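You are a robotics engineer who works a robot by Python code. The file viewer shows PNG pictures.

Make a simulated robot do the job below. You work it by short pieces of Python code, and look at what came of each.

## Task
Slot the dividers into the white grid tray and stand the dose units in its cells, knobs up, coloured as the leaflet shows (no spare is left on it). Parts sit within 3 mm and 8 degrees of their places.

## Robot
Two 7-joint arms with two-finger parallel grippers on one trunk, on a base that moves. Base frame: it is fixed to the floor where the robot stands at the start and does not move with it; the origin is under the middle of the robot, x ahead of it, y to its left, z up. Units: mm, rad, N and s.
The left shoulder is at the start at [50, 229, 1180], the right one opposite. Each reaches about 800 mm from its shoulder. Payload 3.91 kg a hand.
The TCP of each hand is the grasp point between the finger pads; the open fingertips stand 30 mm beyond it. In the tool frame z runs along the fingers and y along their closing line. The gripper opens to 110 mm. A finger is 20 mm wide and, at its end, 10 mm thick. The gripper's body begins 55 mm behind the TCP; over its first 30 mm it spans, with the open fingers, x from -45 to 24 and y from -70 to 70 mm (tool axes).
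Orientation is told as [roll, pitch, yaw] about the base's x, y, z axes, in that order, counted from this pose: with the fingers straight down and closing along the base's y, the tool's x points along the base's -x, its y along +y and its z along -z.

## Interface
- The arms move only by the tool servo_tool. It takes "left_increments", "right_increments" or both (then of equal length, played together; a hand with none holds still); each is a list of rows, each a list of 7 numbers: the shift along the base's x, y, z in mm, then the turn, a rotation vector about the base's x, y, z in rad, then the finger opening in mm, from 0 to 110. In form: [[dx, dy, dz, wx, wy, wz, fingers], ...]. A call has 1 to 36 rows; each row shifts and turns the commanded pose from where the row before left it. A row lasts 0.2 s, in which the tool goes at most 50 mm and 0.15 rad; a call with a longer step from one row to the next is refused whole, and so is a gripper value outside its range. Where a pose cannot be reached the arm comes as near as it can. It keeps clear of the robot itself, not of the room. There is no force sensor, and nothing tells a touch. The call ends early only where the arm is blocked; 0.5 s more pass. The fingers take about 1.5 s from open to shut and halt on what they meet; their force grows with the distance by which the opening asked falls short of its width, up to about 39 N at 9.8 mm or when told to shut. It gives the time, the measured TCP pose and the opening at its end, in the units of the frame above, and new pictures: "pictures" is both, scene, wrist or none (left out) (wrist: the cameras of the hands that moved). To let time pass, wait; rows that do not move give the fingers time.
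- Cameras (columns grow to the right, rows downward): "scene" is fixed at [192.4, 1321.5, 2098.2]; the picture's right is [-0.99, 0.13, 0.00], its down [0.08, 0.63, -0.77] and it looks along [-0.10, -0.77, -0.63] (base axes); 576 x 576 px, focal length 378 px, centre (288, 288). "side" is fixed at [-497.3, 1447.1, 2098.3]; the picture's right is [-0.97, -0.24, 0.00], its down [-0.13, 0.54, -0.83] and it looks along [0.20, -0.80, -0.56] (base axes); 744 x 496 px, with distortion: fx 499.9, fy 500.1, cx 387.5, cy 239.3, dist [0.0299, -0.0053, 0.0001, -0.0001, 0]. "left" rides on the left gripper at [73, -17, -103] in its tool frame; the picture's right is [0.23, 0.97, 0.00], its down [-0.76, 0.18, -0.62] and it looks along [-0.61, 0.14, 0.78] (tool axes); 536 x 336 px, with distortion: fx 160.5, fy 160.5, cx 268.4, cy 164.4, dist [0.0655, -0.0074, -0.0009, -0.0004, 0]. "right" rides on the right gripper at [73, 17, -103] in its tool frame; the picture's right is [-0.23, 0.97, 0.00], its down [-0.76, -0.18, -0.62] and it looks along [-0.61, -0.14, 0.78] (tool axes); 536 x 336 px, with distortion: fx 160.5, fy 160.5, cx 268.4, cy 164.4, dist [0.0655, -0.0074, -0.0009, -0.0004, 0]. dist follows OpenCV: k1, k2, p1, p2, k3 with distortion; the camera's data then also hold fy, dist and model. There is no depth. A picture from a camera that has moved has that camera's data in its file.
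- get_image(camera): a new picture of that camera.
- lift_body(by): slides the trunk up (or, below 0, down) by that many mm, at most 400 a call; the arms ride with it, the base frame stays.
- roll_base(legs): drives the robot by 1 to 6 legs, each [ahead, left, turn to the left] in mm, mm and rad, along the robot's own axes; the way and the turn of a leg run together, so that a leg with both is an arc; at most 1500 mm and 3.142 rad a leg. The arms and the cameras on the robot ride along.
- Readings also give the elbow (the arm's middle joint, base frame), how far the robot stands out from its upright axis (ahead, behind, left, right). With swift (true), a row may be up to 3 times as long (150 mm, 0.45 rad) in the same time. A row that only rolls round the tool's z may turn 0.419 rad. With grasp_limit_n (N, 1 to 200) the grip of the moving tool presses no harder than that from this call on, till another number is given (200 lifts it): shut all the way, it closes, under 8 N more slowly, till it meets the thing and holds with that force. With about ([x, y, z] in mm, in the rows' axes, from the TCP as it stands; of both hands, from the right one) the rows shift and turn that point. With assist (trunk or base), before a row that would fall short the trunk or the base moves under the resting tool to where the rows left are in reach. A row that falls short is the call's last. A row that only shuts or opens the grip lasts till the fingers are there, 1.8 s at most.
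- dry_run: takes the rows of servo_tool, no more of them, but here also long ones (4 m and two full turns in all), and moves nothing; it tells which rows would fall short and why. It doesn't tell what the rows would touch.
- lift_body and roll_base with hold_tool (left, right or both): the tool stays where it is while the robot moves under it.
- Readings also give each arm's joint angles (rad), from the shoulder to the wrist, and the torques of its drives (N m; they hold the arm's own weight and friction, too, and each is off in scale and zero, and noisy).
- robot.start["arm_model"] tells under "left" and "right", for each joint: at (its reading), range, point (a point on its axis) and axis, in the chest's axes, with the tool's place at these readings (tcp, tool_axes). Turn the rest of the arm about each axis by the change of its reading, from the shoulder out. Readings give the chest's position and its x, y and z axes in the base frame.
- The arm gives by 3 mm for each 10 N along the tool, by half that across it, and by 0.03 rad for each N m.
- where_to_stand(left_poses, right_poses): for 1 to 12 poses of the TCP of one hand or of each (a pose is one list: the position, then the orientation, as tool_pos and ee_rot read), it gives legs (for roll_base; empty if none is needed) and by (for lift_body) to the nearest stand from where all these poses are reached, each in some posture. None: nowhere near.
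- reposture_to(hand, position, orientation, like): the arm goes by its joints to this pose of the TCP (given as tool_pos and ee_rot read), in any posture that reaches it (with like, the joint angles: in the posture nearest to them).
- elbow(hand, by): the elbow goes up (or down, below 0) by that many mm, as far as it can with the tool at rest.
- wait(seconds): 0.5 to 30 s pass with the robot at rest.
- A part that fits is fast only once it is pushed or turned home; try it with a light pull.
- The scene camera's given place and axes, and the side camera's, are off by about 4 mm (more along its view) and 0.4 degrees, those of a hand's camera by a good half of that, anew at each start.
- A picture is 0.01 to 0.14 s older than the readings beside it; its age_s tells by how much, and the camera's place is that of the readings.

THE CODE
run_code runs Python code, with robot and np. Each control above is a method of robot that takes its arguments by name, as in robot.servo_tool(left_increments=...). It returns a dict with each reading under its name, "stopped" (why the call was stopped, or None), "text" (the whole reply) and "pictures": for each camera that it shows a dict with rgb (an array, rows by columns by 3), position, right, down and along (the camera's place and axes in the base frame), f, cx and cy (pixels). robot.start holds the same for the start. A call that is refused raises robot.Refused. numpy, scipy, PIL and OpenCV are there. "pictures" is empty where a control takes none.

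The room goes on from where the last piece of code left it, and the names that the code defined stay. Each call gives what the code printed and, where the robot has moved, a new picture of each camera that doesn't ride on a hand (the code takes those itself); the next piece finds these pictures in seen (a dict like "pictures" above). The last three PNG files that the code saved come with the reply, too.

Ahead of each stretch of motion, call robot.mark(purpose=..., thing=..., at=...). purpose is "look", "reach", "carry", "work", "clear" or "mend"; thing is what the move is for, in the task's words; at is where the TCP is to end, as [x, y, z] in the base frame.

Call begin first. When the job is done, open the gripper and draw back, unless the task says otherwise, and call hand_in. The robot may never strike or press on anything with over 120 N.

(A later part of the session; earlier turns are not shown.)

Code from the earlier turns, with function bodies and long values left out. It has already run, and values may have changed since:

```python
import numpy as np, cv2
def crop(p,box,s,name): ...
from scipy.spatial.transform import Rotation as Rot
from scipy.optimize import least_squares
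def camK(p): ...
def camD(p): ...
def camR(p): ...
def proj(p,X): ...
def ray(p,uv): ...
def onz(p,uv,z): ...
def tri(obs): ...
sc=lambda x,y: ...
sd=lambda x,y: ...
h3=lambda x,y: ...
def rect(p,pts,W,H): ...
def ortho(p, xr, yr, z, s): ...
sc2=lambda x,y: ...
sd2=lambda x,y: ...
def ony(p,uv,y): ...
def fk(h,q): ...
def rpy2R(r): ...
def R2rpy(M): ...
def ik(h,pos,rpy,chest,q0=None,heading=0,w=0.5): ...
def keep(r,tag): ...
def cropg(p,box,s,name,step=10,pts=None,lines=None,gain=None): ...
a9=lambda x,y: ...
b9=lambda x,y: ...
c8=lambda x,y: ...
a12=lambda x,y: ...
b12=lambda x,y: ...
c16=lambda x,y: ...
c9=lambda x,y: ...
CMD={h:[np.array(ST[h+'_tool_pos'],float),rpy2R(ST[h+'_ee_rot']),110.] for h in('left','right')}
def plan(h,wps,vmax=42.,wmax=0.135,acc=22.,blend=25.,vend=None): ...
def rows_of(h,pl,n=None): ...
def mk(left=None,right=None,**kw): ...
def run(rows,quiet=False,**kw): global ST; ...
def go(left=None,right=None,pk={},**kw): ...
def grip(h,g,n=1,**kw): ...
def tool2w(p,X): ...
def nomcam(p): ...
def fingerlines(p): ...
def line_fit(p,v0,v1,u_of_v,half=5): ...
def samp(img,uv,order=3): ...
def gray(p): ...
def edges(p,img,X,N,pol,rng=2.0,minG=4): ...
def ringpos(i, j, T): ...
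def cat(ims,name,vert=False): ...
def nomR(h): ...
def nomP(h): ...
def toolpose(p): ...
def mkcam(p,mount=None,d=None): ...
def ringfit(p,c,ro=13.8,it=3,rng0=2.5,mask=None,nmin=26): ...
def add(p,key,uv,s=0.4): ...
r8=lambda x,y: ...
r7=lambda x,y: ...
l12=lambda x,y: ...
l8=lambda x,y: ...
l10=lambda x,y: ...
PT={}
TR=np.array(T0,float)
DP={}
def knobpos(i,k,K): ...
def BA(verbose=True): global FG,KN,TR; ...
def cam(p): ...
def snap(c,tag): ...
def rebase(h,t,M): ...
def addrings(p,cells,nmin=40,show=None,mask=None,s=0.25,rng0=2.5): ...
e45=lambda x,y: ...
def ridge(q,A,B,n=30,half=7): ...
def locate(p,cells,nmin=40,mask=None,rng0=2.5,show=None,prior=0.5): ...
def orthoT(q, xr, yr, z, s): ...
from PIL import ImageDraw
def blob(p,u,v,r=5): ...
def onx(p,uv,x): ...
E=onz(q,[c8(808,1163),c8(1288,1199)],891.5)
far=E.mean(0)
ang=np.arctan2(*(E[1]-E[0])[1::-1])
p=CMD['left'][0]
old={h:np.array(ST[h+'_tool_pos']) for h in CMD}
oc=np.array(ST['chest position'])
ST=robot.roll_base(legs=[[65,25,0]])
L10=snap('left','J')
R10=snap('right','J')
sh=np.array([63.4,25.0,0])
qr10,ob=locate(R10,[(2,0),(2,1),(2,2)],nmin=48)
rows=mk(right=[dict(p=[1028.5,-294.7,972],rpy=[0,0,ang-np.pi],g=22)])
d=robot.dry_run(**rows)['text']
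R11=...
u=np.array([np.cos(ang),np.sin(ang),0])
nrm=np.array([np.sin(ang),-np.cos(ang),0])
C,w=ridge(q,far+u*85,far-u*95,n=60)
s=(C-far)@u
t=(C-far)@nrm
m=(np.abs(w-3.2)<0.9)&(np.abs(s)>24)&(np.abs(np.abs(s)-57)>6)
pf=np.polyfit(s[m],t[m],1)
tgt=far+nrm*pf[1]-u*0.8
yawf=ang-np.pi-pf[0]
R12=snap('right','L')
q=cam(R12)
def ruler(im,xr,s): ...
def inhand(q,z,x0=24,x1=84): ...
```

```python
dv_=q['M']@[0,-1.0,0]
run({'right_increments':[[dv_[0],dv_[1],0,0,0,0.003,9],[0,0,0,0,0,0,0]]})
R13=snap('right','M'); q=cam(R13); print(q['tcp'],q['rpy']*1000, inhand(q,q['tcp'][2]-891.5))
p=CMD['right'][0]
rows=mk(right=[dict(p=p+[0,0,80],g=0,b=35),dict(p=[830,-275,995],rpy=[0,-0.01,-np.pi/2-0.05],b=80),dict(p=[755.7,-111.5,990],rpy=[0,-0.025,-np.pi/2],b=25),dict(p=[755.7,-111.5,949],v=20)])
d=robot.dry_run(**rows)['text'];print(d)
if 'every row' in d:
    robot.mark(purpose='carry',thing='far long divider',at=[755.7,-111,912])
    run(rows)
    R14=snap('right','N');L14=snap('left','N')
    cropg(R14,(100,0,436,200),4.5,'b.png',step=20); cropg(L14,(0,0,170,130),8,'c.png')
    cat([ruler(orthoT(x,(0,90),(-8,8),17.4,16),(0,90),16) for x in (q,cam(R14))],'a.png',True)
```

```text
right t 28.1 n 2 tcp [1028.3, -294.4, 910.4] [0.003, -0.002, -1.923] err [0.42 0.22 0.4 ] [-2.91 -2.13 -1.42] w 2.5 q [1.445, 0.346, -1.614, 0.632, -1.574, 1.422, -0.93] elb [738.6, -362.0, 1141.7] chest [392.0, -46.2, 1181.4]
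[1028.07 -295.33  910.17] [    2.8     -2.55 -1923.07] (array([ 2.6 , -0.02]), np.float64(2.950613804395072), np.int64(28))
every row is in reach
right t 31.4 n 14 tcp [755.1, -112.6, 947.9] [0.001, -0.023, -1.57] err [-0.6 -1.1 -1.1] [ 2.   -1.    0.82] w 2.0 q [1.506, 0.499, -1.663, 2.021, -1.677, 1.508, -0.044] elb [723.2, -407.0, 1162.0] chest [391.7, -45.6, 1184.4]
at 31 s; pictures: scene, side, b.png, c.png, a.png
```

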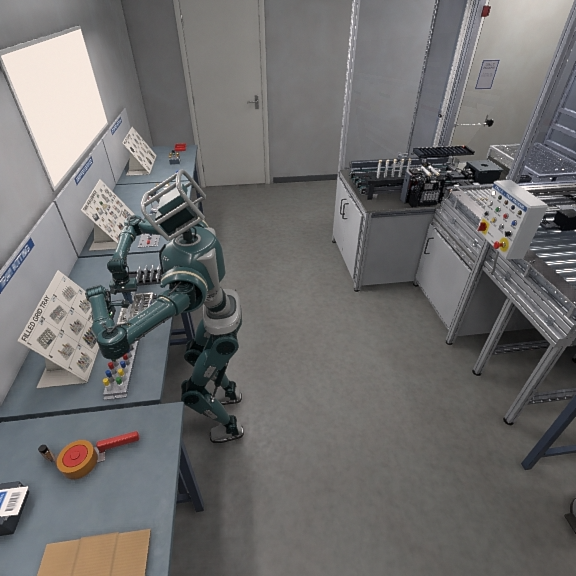

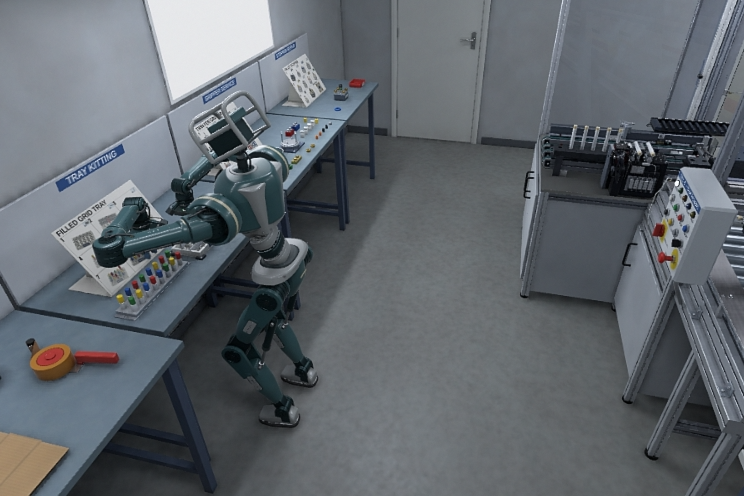

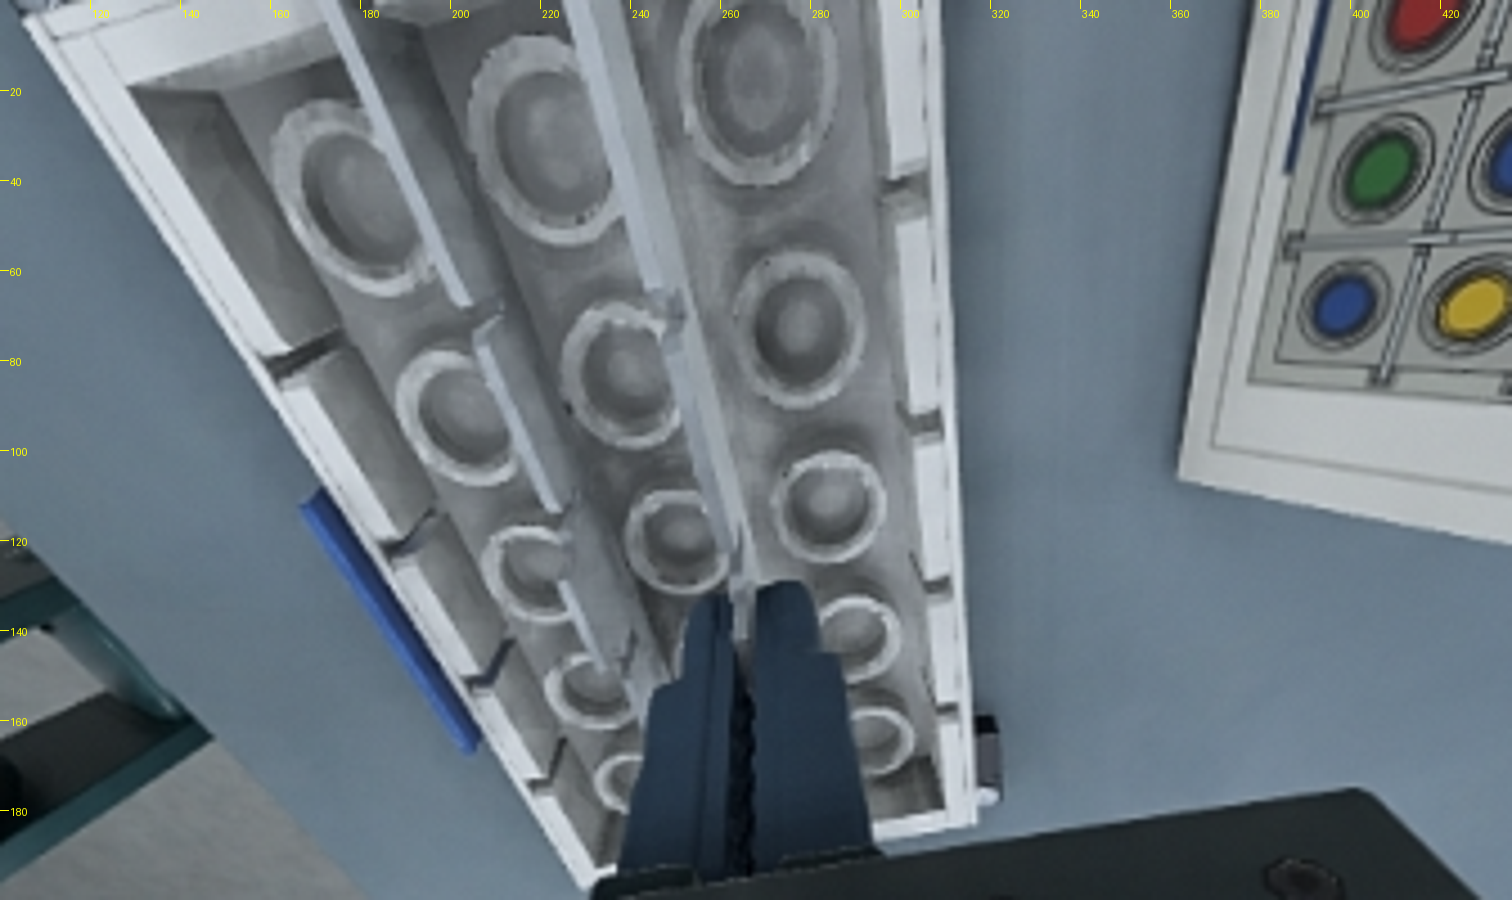

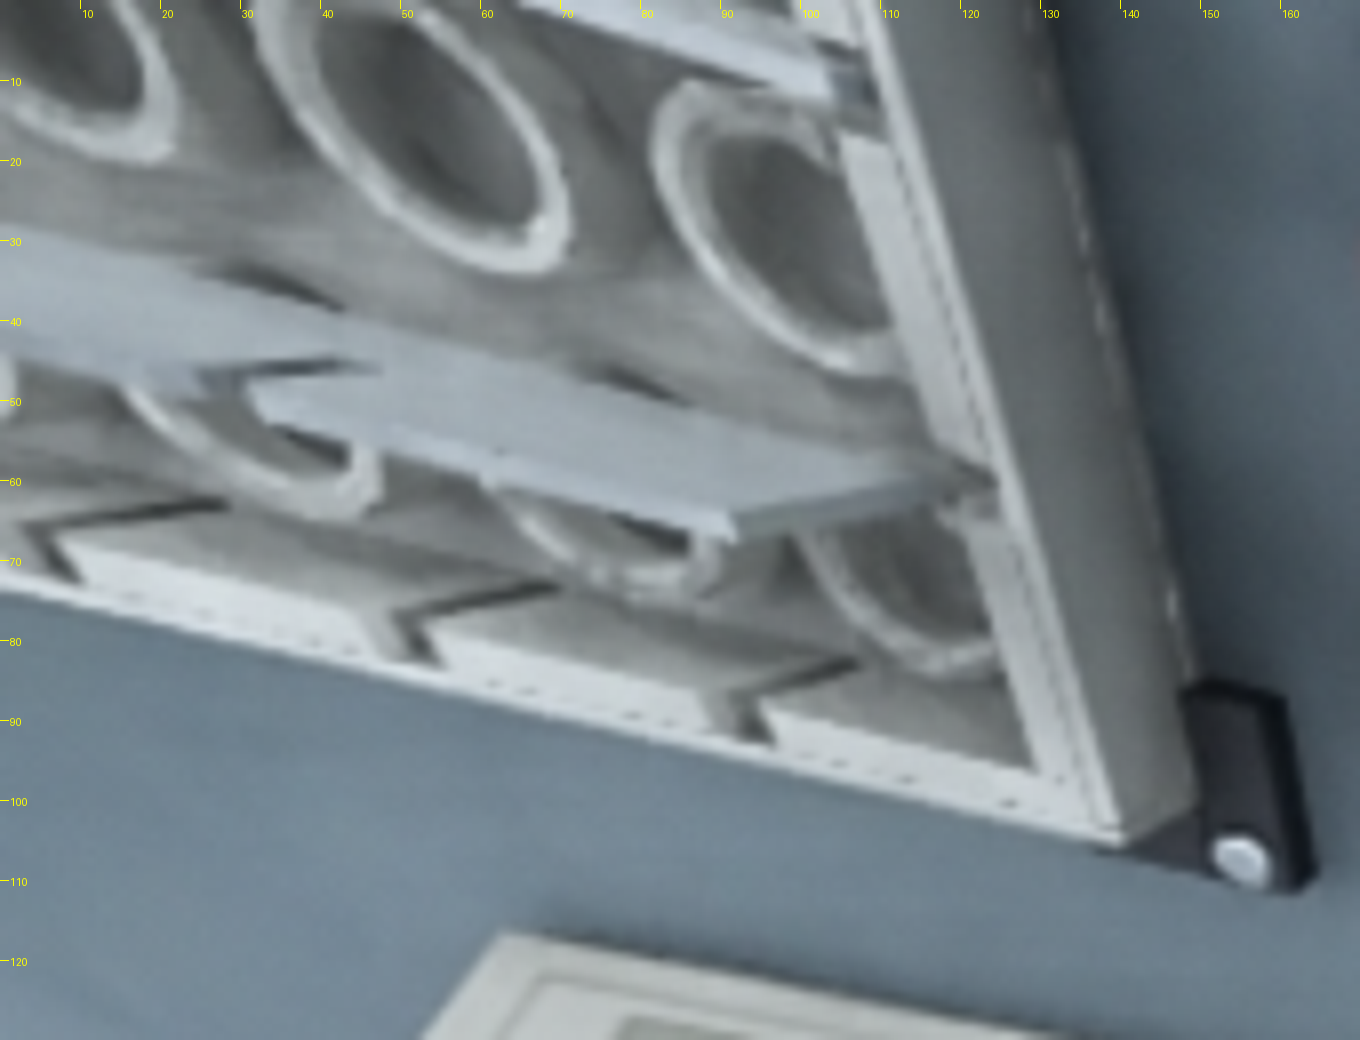

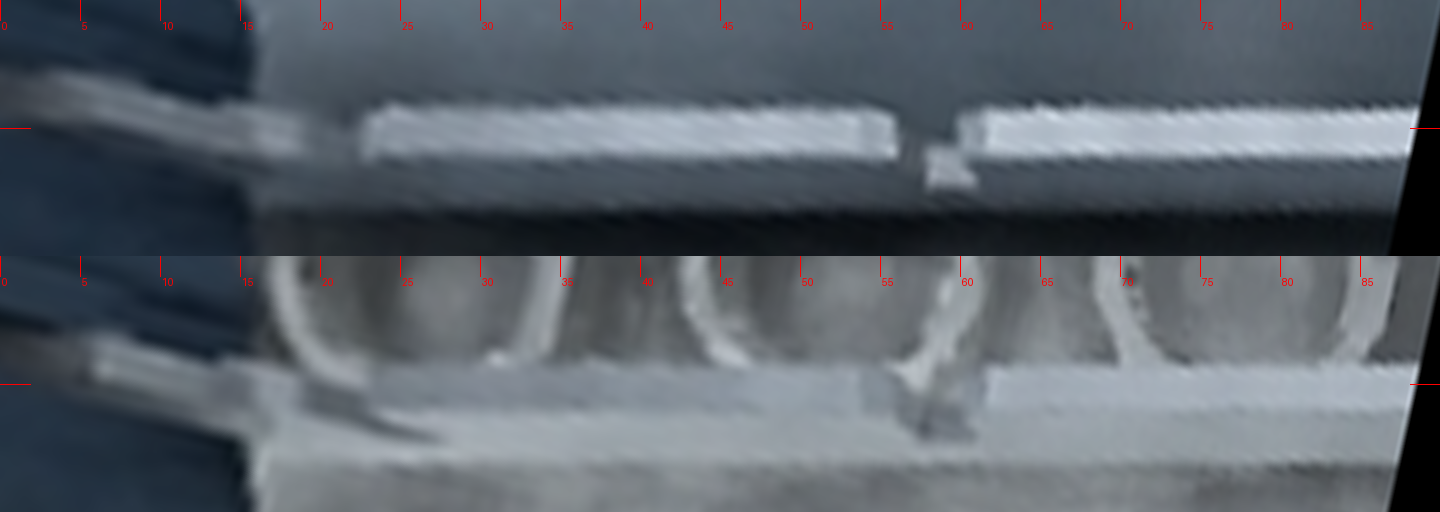

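```python
RIMZ=891.0; HX,HY=56.4,94.3
DIVS=[('L',-1)]; UNITS={}   # placed things
def trayR(): return Rot.from_euler('z',TR[3]).as_matrix()
def boxes(q,held=None):
    c=np.array([TR[0],TR[1],0]); A=trayR(); B=[]
    for s in(-1,1):
        B.append((c+A@[s*(HX+4.6),0,875.2],A,np.array([4.6,HY+9,15.2]))); B.append((c+A@[0,s*(HY+4.6),875.2],A,np.array([HX+9,4.6,15.2])))
    for k,s in DIVS:
        if k=='L': B+= [(c+A@[s*TR[4]/2,0,879],A,np.array([2.3,100,16.5])),(c+A@[s*TR[4]/2,0,900],A,np.array([2.3,13,8.]))]
        else: B+= [(c+A@[0,s*TR[4],879],A,np.array([62.5,2.3,16.5])),(c+A@[0,s*TR[4],900],A,np.array([13,2.3,8.]))]
    t,M,w=q['tcp'],q['M'],q['w']/2
    for s in(-1,1): B+=[(t+M@[0,s*(w+6),0],M,np.array([11.5,7.5,31.5])),(t+M@[0,s*(w+10),-28],M,np.array([12,11.5,32]))]
    B.append((t+M@[-10,0,-75],M,np.array([38,75,23.])))
    for ce,hs in (held or []): B.append((t+M@ce,M,np.array(hs,float)))
    return B
def visible(q,X,held=None,cyl=[]):
    o=q['position']; ok=np.ones(len(X),bool); D=X-o
    for c,A,h in boxes(q,held):
        a=(o-c)@A; d=D@A; d=np.where(np.abs(d)<1e-9,1e-9,d); t1=(-h-a)/d; t2=(h-a)/d
        tn=np.minimum(t1,t2).max(1); tf=np.maximum(t1,t2).min(1); ok&=~((tn<tf)&(tn<0.998)&(tf>0))
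    for (x,y,z0,z1,r) in list(cyl)+[(*ringpos(i,j,TR)[:2],863,934,11.5) for (i,j) in UNITS]:
        ta=np.clip((z1-o[2])/D[:,2],0,1); tb=np.clip((z0-o[2])/D[:,2],0,0.998); a=o[:2]-[x,y]; d=D[:,:2]
        t=np.clip(-(d@a)/(d*d).sum(1),ta,np.maximum(ta,tb)); ok&=~((np.linalg.norm(a+t[:,None]*d,axis=1)<r)&(tb>ta))
    return ok
def traymodel():
    th=np.linspace(0,2*np.pi,40,endpoint=False); D=np.c_[np.cos(th),np.sin(th),0*th]; X=[];N=[];Pl=[];T=[];K=[]; A=trayR(); c=np.array([TR[0],TR[1],0])
    for i in range(3):
        for j in range(5): X.append(ringpos(i,j,TR)+13.75*D);N.append(D);Pl+=[-1]*40;K+=[0]*40
    for s in(-1,1):
        ys=np.arange(-90,90.1,2.); ys=ys[np.abs((ys/TR[4]+0.5+.5)%1-.5)*TR[4]>6.5]; xs=np.arange(-52,52.1,2.); xs=xs[np.abs(np.abs(xs)-TR[4]/2)>6.5]
        for off,pol in((0,1),(9.0,-1)):
            X.append(c+np.c_[np.full(len(ys),s*(HX+off)),ys,np.full(len(ys),RIMZ)]@A.T);N.append(np.tile(A@[s,0,0],(len(ys),1)));Pl+=[pol]*len(ys);K+=[1 if pol>0 else 2]*len(ys)
            X.append(c+np.c_[xs,np.full(len(xs),s*(HY+off)),np.full(len(xs),RIMZ)]@A.T);N.append(np.tile(A@[0,s,0],(len(xs),1)));Pl+=[pol]*len(xs);K+=[3 if pol>0 else 4]*len(xs)
    return np.vstack(X),np.vstack(N),np.array(Pl),np.array(K)
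def loc2(p,held=None,cyl=[],show=None,prior=(0.9,0.9,0.6),quiet=False,userim=0.5):
    X,N,Pl,K=traymodel(); d=DP.get(p['id'],np.zeros(6)).copy()
    for it,rng in enumerate((3.0,2.0,1.3)):
        q=mkcam(p,d=d); cz=(X-q['position'])@camR(q).T; fr=(cz[:,2]>20)&(np.hypot(cz[:,0],cz[:,1])<2*cz[:,2])
        v=fr&visible(q,X+N*1.2+[0,0,.3],held,cyl)&visible(q,X-N*1.2+[0,0,.3],held,cyl)
        Xs,Ns,Ks=X[v],N[v],K[v]
        a,n,g,ok=edges(q,q['g'],Xs,Ns,Pl[v][:,None],rng=rng,minG=5)
        Xs,Ns,a,g,Ks=Xs[ok],Ns[ok],a[ok],g[ok],Ks[ok]
        Tn=np.cross(Ns,[0,0,1.]); t2=proj(q,Xs+.1*Tn)-proj(q,Xs); t2/=np.linalg.norm(t2,axis=1)[:,None]; n2=np.c_[-t2[:,1],t2[:,0]]
        w=np.minimum(g,18)/18*np.where(Ks==0,1,userim)
        def f(d): return np.r_[w*((proj(mkcam(p,d=d),Xs)-a)*n2).sum(1)/0.8,d[:3]/np.array(prior),d[3:]/.8]
        r=least_squares(f,d,loss='cauchy' if it else 'soft_l1',f_scale=0.6); d=r.x
    DP[p['id']]=d; q=cam(p); e=((proj(q,Xs)-a)*n2).sum(1)
    if not quiet: print('loc',p['cam'],p['tag'],'n',len(Xs),(Ks==0).sum(),'d',d,'medabs',np.median(np.abs(e)).round(2),'tcp',q['tcp'],q['rpy']*1000)
    if show: cropg(q,show[0],show[1],show[2],step=20,pts=a[np.abs(e)<0.6])
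    q['res']=(Xs,Ns,Ks,a,e); return q
heldL=lambda xc,zt:[([xc,0,zt+16],[101,2.5,17]),([xc,0,zt-5],[14,2.5,8])]
q14=loc2(R14,held=heldL(.8,18),show=((100,0,436,200),4.5,'b.png'))
ql14=loc2(L14,held=None,show=((0,0,170,130),8,'c.png'))
for q in (q14,ql14):
    Xs,Ns,Ks,a,e=q['res']
    for k in range(5):
        m=(Ks==k)&(np.abs(e)<1)
        if m.sum()>3: print(k,m.sum(),np.median(((onz(q,a[m],Xs[m][0,2])-Xs[m])*Ns[m]).sum(1)).round(2))
def W(q,x): return q['tcp']+q['M']@np.array(x,float)
print('left bottom',W(q14,[100.8,0.2,50]),'right bottom',W(q14,[-99.2,-0.2,50]),'top left',W(q14,[100.8,0.2,18]),onz(ql14,l8(728,527),W(q14,[100.8,0.2,18])[2]),'slot x',TR[0]+TR[4]/2,'ends',TR[1]+100.4,TR[1]-100.4)
```

```text
loc right N n 539 300 d [ 0.    0.47  0.26  0.05 -0.01 -0.37] medabs 0.19 tcp [ 755.   -112.96  947.75] [    0.14   -23.86 -1570.06]
loc left N n 254 124 d [ 0.26 -2.52  0.06  2.97 -0.08 -0.11] medabs 0.25 tcp [ 762.25  147.56 1000.47] [ 3.36 -1.61  5.44]
0 298 -0.0
1 111 0.08
2 114 -0.11
3 13 0.29
0 123 0.12
1 37 -0.1
2 39 -0.23
3 26 0.42
4 28 0.41
left bottom [755.14 -13.38 895.36] right bottom [ 754.88 -213.33  900.13] top left [755.13 -12.62 927.35] [[755.4  -13.44 927.35]] slot x 755.2996575800408 ends -9.846479632114495 -210.6464796321145
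at 31 s; pictures: b.png, c.png
```

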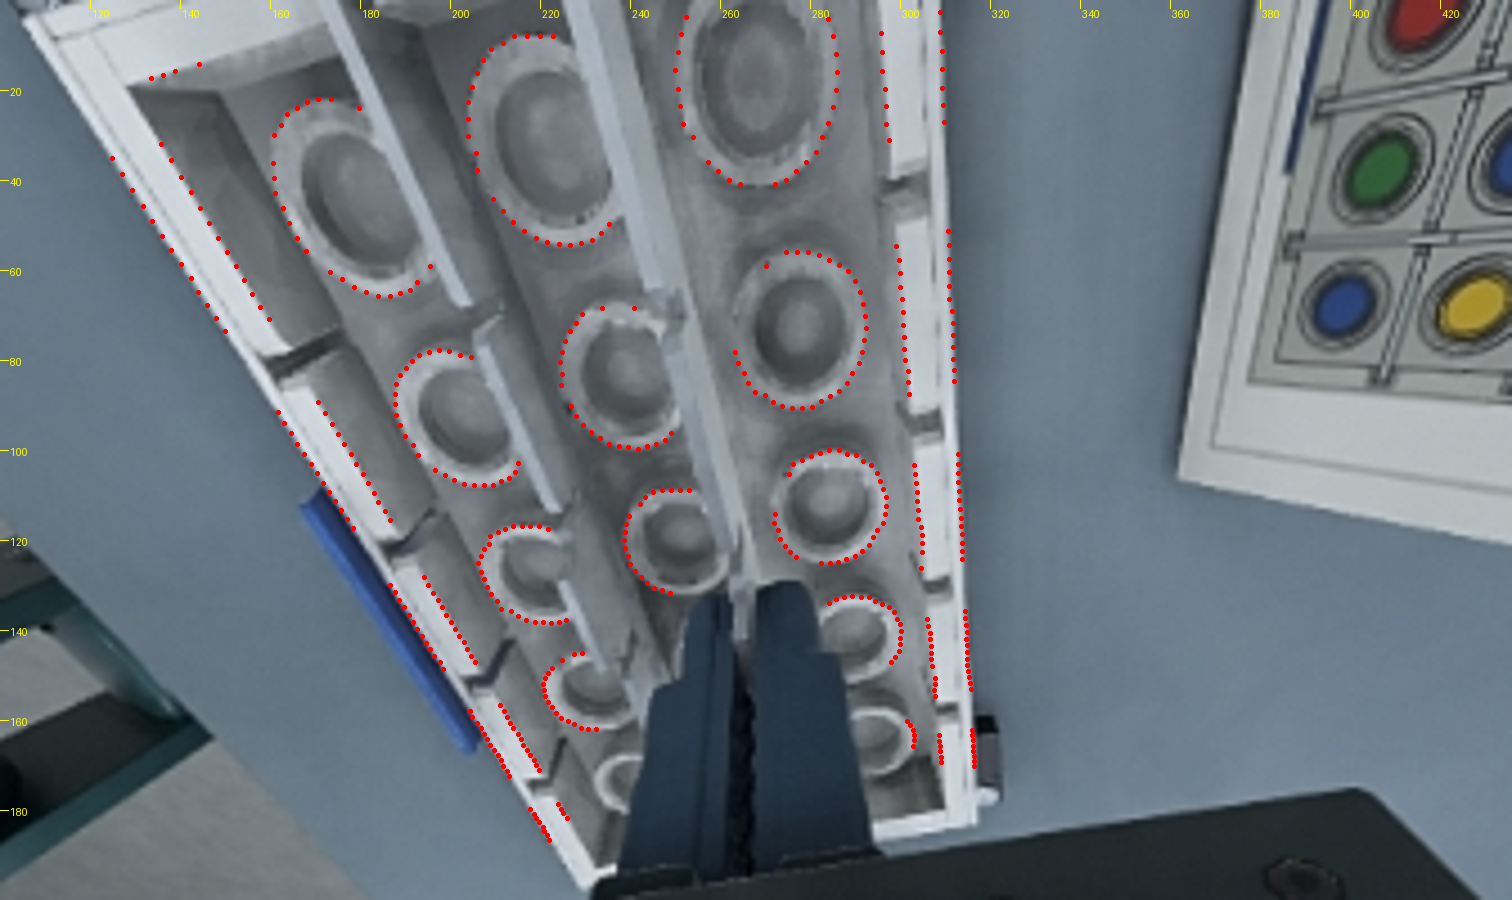

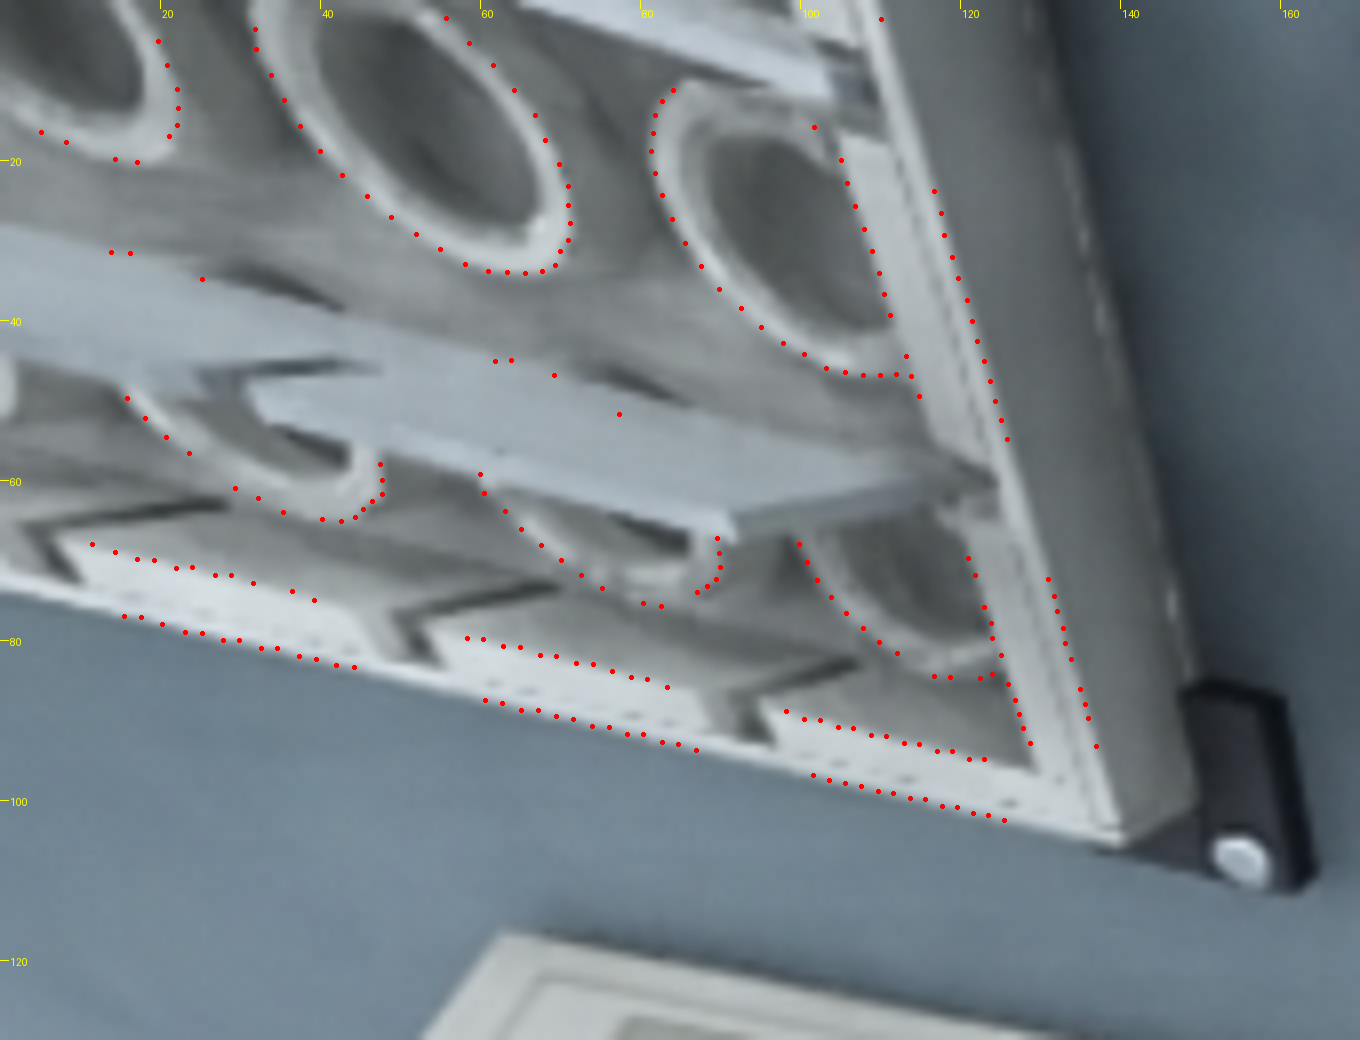

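```python
robot.mark(purpose='carry',thing='far long divider',at=[755.5,-110.8,912])
run({'right_increments':[[0.3,1.0,-3.4,0,0,-0.0007,0],[0,0.5,-3.4,0,0,0,0],[0,2.0,0,0,0,0,0],[0,-0.5,-2.6,0.011,0,0,0],[0,-0.75,-3.2,0.0104,0,0,0],[0,0,-3,0,0,0,0]]})
R15=snap('right','O');L15=snap('left','O')
q15=loc2(R15,held=heldL(.8,18))
print('left bottom',W(q15,[100.8,0.2,50]),'right bottom',W(q15,[-99.2,-0.2,50]),ST['right_joint torques'])
cropg(L15,(40,20,170,120),8,'c.png')
```

```text
right t 33.0 n 6 tcp [756.9, -108.9, 933.2] [-0.004, -0.007, -1.567] err [ 0.9   0.35 -0.2 ] [-3.41  3.98  4.47] w 2.0 q [1.477, 0.496, -1.677, 2.005, -1.709, 1.475, -0.052] elb [721.7, -406.4, 1156.2] chest [391.7, -45.6, 1184.3]
loc right O n 506 284 d [-0.78 -0.91  0.32 -0.03 -0.03 -0.91] medabs 0.19 tcp [ 755.85 -110.18  933.18] [   -3.3     -7.49 -1567.55]
left bottom [755.56  -9.75 882.42] right bottom [ 755.81 -209.75  883.92] [12.34, 0.96, 6.03, -0.22, -0.7, -0.21, -0.08]
at 33 s; pictures: scene, side, c.png
```

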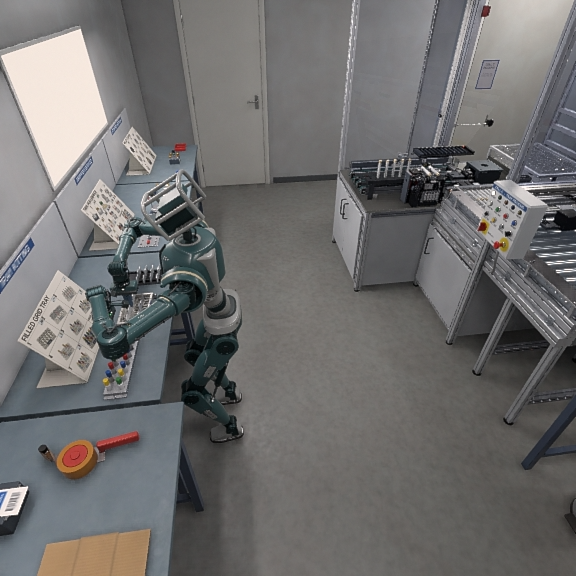

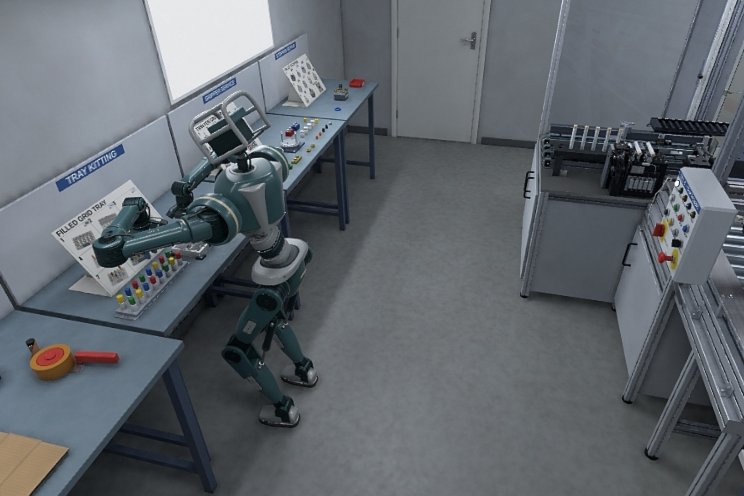

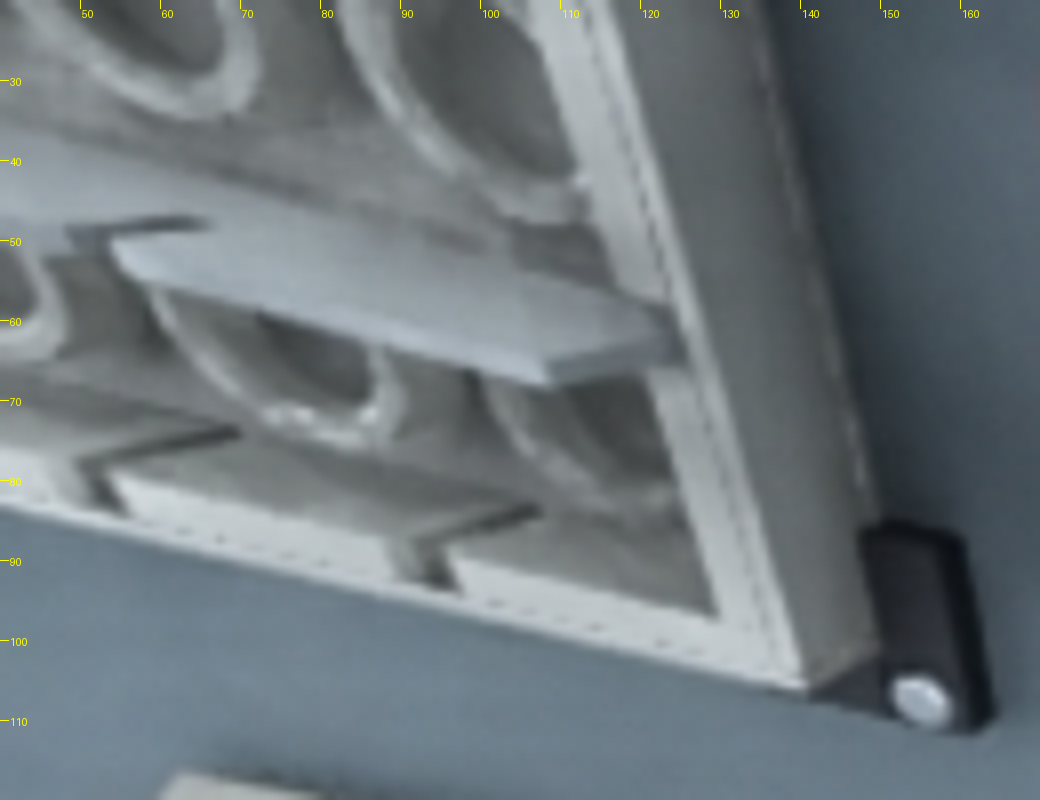

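```python
run({'right_increments':[[-0.4,-0.7,-4,0.001,0,-0.001,0],[0,-0.2,-7,0,0,0,0],[0,0,-6,0,0,0,0],[0,0,-4,0,0,0,0],[0,0,-2.5,0,0,0,0]]})
R16=snap('right','P');L16=snap('left','P')
q16=loc2(R16,held=heldL(.8,18))
print('left bottom',W(q16,[100.8,0.2,50]),'right bottom',W(q16,[-99.2,-0.2,50]),ST['right_joint torques'])
cropg(L16,(20,0,170,120),8,'c.png'); cropg(R16,(100,0,436,200),4.5,'b.png',step=20)
```

```text
right t 34.2 n 5 tcp [756.2, -111.0, 912.5] [0.005, 0.0, -1.567] err [ 0.6  -0.85  2.6 ] [ 2.61 -5.01  5.5 ] w 2.0 q [1.44, 0.501, -1.703, 1.998, -1.763, 1.442, -0.054] elb [722.2, -405.5, 1145.0] chest [392.0, -45.1, 1186.1]
loc right P n 467 277 d [-0.33  0.44  1.75 -0.02  0.04  0.08] medabs 0.19 tcp [ 755.48 -111.07  914.43] [    4.72    -0.57 -1567.58]
left bottom [755.59 -10.29 864.38] right bottom [ 755.84 -210.29  864.49] [9.11, 1.73, 2.62, -0.16, -0.46, -0.12, 0.01]
at 34 s; pictures: scene, side, c.png, b.png
```

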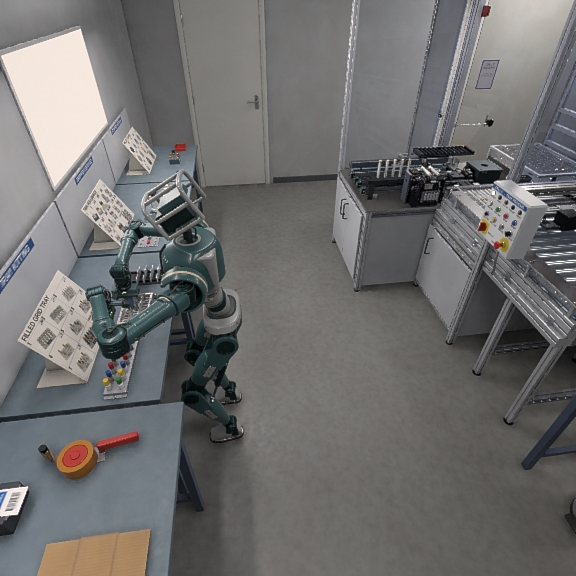

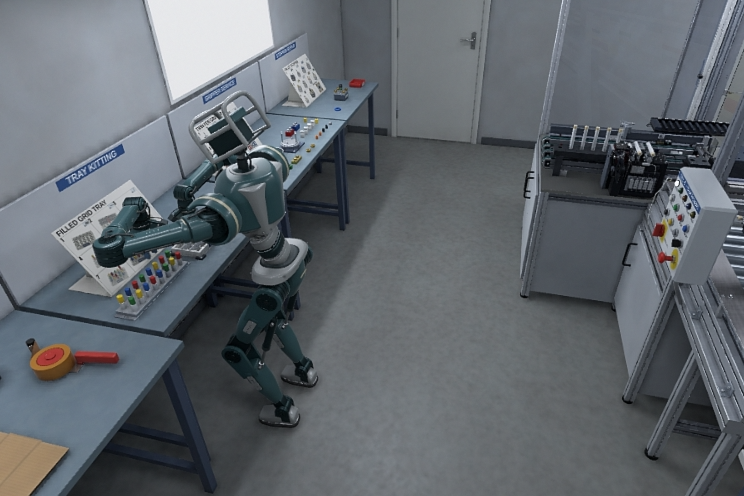

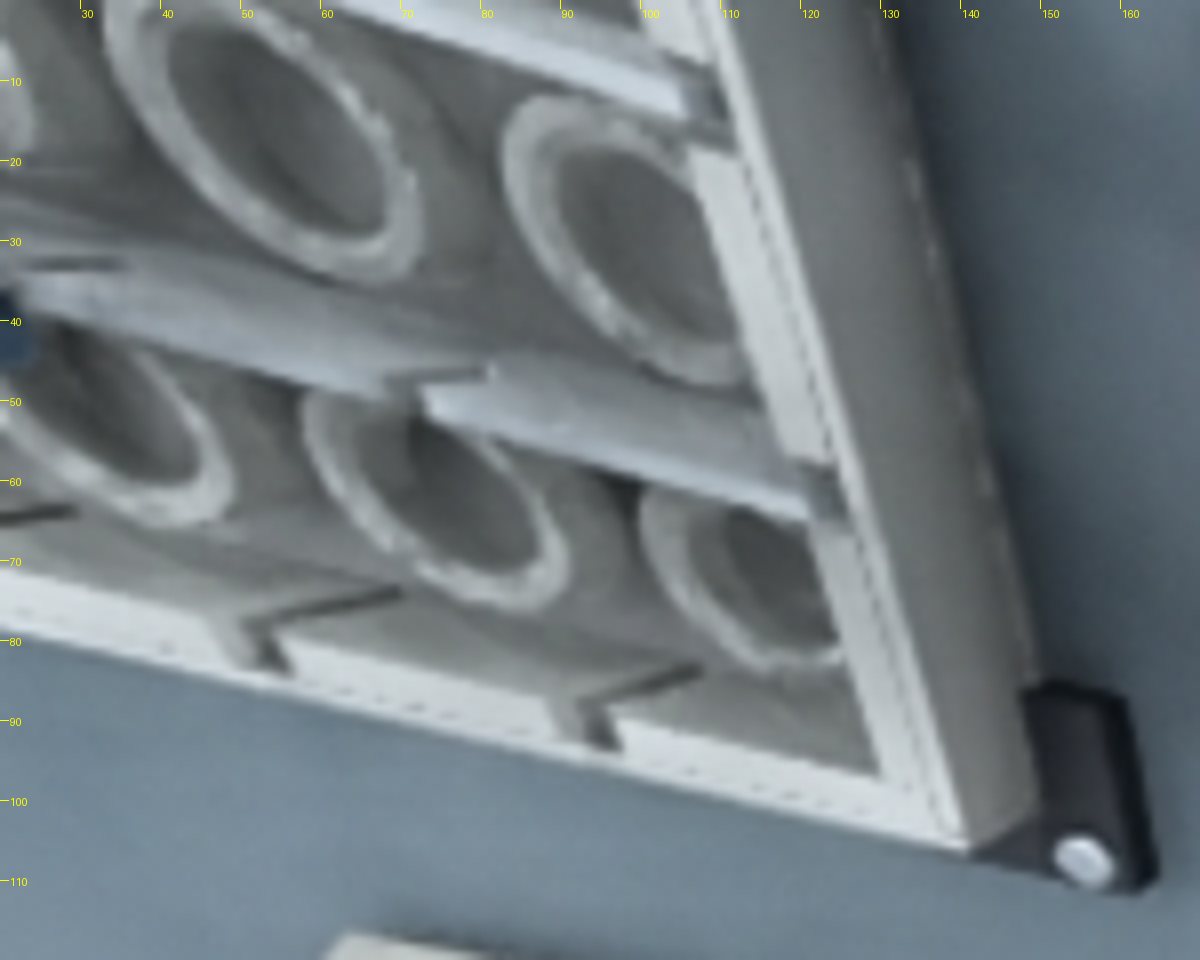

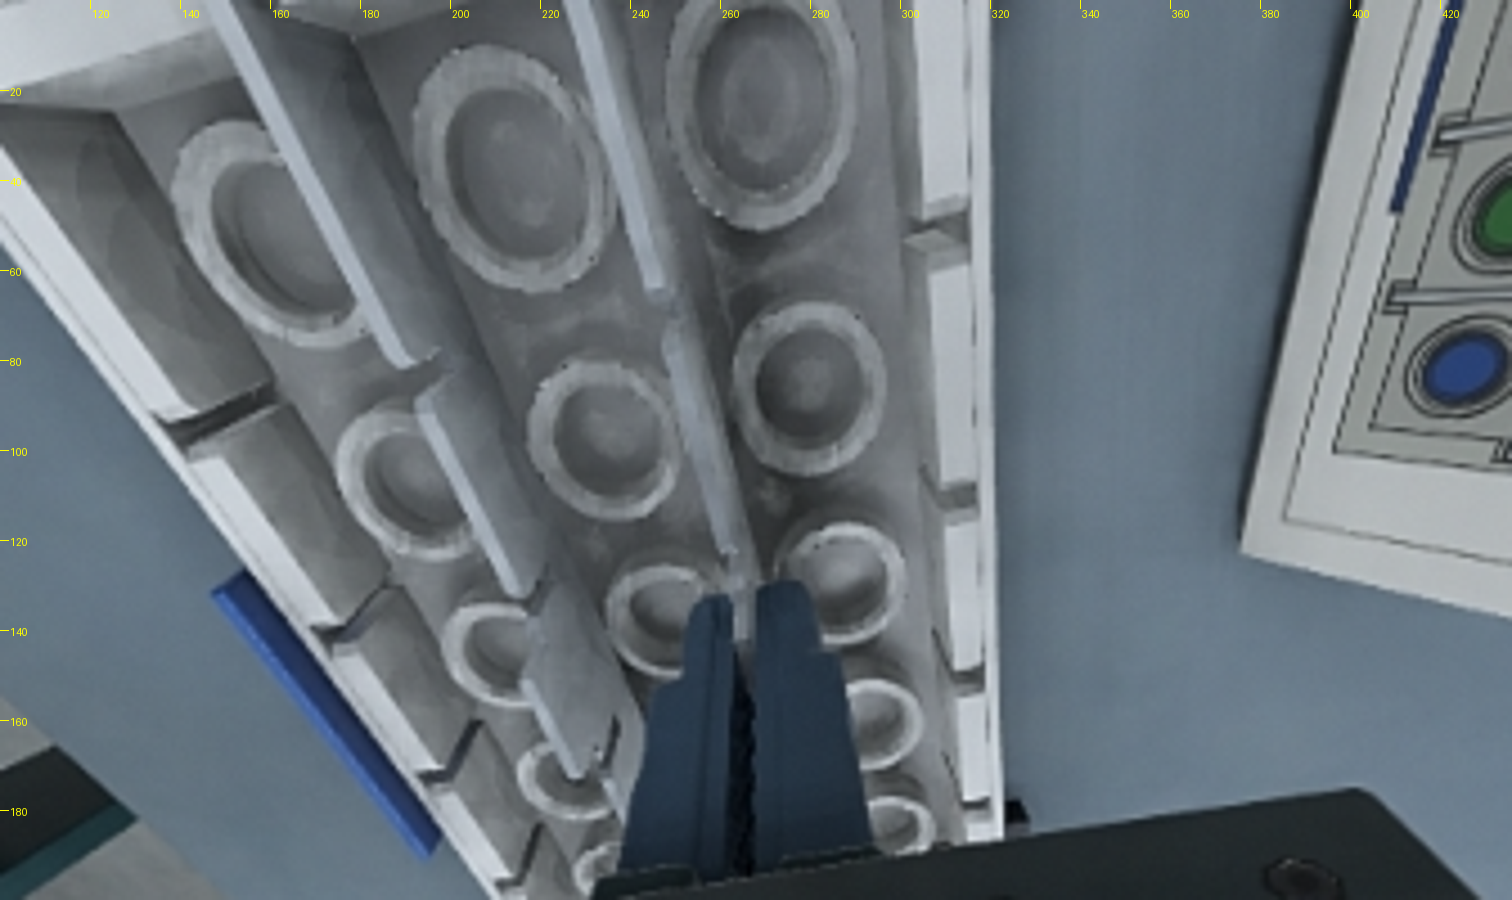

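```python
DIVS.append(('L',1))
SX=[(PT['sl%d'%k]+PT['sr%d'%k])/2 for k in range(4)]; print(np.array(SX),[round(np.linalg.norm(PT['sl%d'%k]-PT['sr%d'%k]),1) for k in range(4)])
def release(h,w,up=2.5): return run({h+'_increments':[[0,0,up,0,0,0,(w+CMD[h][2])/2+1],[0,0,0,0,0,0,w]]},quiet=True)
def to_short(k):
    p=CMD['right'][0]; t=np.array([SX[k][0],SX[k][1],918.])
    return mk(right=[dict(p=[p[0],p[1],968],g=16,b=22),dict(p=[t[0],t[1],972],rpy=[0,0,-np.pi/2],g=18,b=25),dict(p=t,g=16,v=22)])
robot.mark(purpose='clear',thing='far long divider',at=[755.5,-111,965])
release('right',14)
rows=to_short(3); d=robot.dry_run(**rows)['text'];print(d)
if 'every row' in d:
    robot.mark(purpose='reach',thing='short divider',at=[SX[3][0],SX[3][1],918])
    run(rows); R17=snap('right','Q'); q=cam(R17); print(q['tcp'],q['rpy']*1000,inhand(q,q['tcp'][2]-900,18,58))
    cat([ruler(orthoT(q,(0,90),(-8,8),q['tcp'][2]-900,16),(0,90),16),cropg(R17,(100,0,436,200),4.5,None,step=20)],'a.png',True)
```

```text
[[ 666.24 -383.7   900.16]
 [ 700.12 -384.38  899.35]
 [ 733.87 -383.93  899.73]
 [ 768.01 -384.35  899.14]] [np.float64(125.4), np.float64(124.9), np.float64(124.0), np.float64(124.1)]
every row is in reach
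right t 37.7 n 12 tcp [768.2, -383.9, 918.6] [0.0, 0.003, -1.567] err [0.19 0.45 0.6 ] [3.   0.01 3.8 ] w 17.2 q [1.435, 1.314, -1.681, 2.042, -1.712, 1.37, -0.831] elb [540.0, -568.5, 1169.6] chest [392.8, -45.0, 1183.6]
[ 767.57 -385.04  917.63] [    0.34     1.8  -1566.71] (array([3.44, 0.31]), np.float64(2.961159723590476), np.int64(30))
at 38 s; pictures: scene, side, a.png
```

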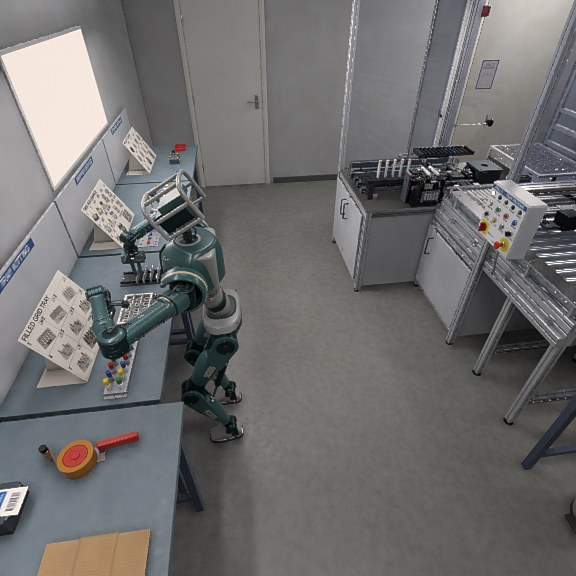

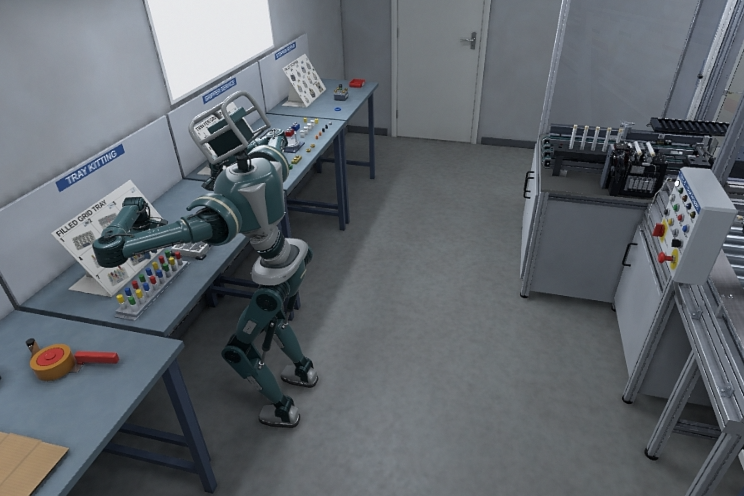

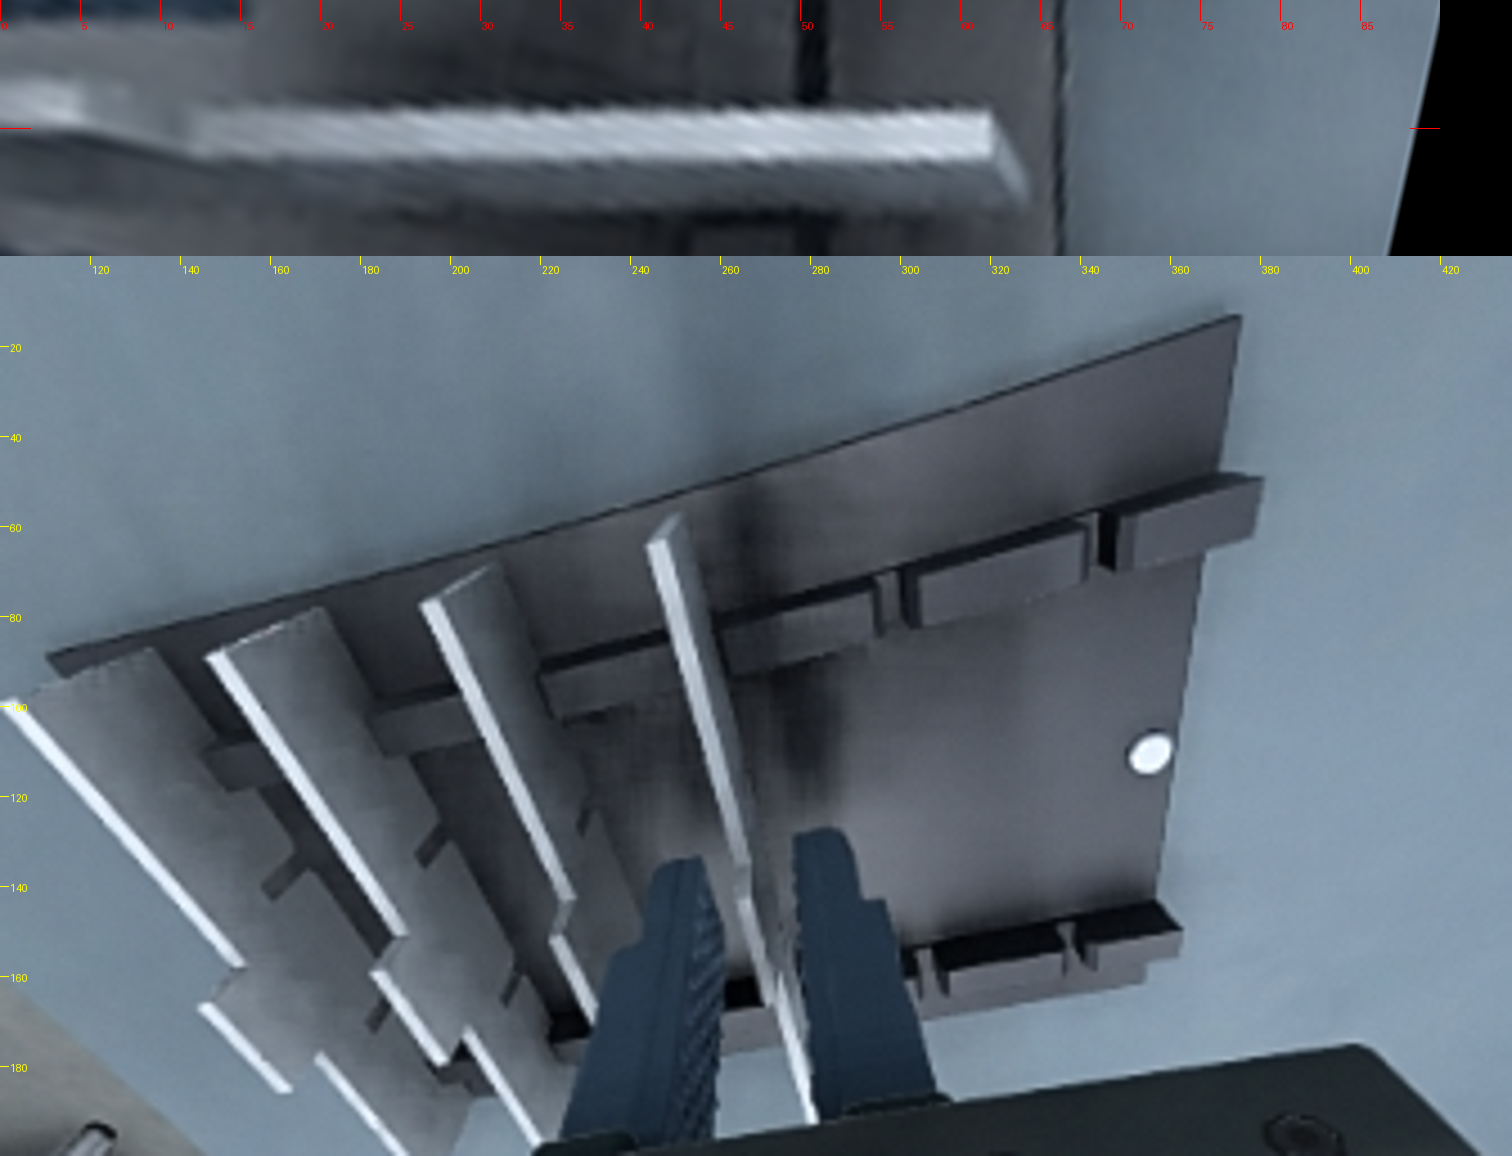

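```python
print('height check',onx(q,[e45(20,446),e45(152,394)],666.2+1.5),onx(q,[e45(226,396),e45(322,350)],700.1+1.5))
def close(h,dy=0,dyaw=0,first=9,**kw):
    dv_=CMD[h][1]@[0,dy,0]; return run({h+'_increments':[[dv_[0],dv_[1],0,0,0,dyaw,first],[0,0,0,0,0,0,0]]},**kw)
def carry_short(s):
    p=CMD['right'][0]; y=TR[1]+s*TR[4]+0.3; x=TR[0]+0.3+1.0
    return mk(right=[dict(p=[p[0],p[1],985],g=0,b=22),dict(p=[x,y,988],rpy=[0,-0.035,0],b=25),dict(p=[x,y,952],v=20)])
close('right',0.3)
R18=snap('right','R'); q=cam(R18); print(q['tcp'],q['rpy']*1000,inhand(q,q['tcp'][2]-899.5,18,58))
rows=carry_short(1.5); d=robot.dry_run(**rows)['text'];print(d)
if 'every row' in d:
    robot.mark(purpose='carry',thing='short divider',at=[TR[0],TR[1]+1.5*TR[4],914])
    run(rows); R19=snap('right','S');L19=snap('left','S')
    heldS=lambda xc,zt:[([xc,0,zt+16],[63.5,2.5,17]),([xc,0,zt-5],[14,2.5,8])]
    q19=loc2(R19,held=heldS(0,18.3),show=((100,0,436,200),4.5,'b.png'))
    cat([ruler(orthoT(x,(0,90),(-8,8),18.3,16),(0,90),16) for x in (q,q19)],'a.png',True); cropg(L19,(0,0,170,130),8,'c.png')
```

```text
height check [[ 667.7  -323.58  899.15]
 [ 667.7  -323.27  868.43]] [[ 701.6  -323.26  899.04]
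 [ 701.6  -322.83  868.  ]]
right t 38.7 n 2 tcp [770.1, -385.4, 918.3] [0.0, 0.001, -1.567] err [ 1.79 -1.05  0.3 ] [1.  0.  3.8] w 2.1 q [1.436, 1.312, -1.679, 2.04, -1.709, 1.374, -0.831] elb [542.0, -569.1, 1170.1] chest [392.8, -45.0, 1183.6]
[ 770.04 -386.02  918.76] [   -0.15     1.15 -1566.87] (array([2.92, 0.11]), np.float64(2.970892048364023), np.int64(30))
every row is in reach
right t 42.4 n 16 tcp [738.2, -54.5, 950.9] [0.001, -0.033, -0.001] err [ 0.54 -1.37 -1.1 ] [ 1.    2.   -0.97] w 2.1 q [1.543, 0.321, -1.665, 1.988, -1.67, 1.492, -1.468] elb [741.6, -352.8, 1170.0] chest [393.2, -45.7, 1177.1]
loc right S n 661 314 d [-0.01 -0.79 -0.49 -7.01  0.18 -0.82] medabs 0.2 tcp [738.84 -54.96 951.45] [ -6.5  -34.41  -1.83]
at 42 s; pictures: scene, side, b.png, a.png, c.png
```

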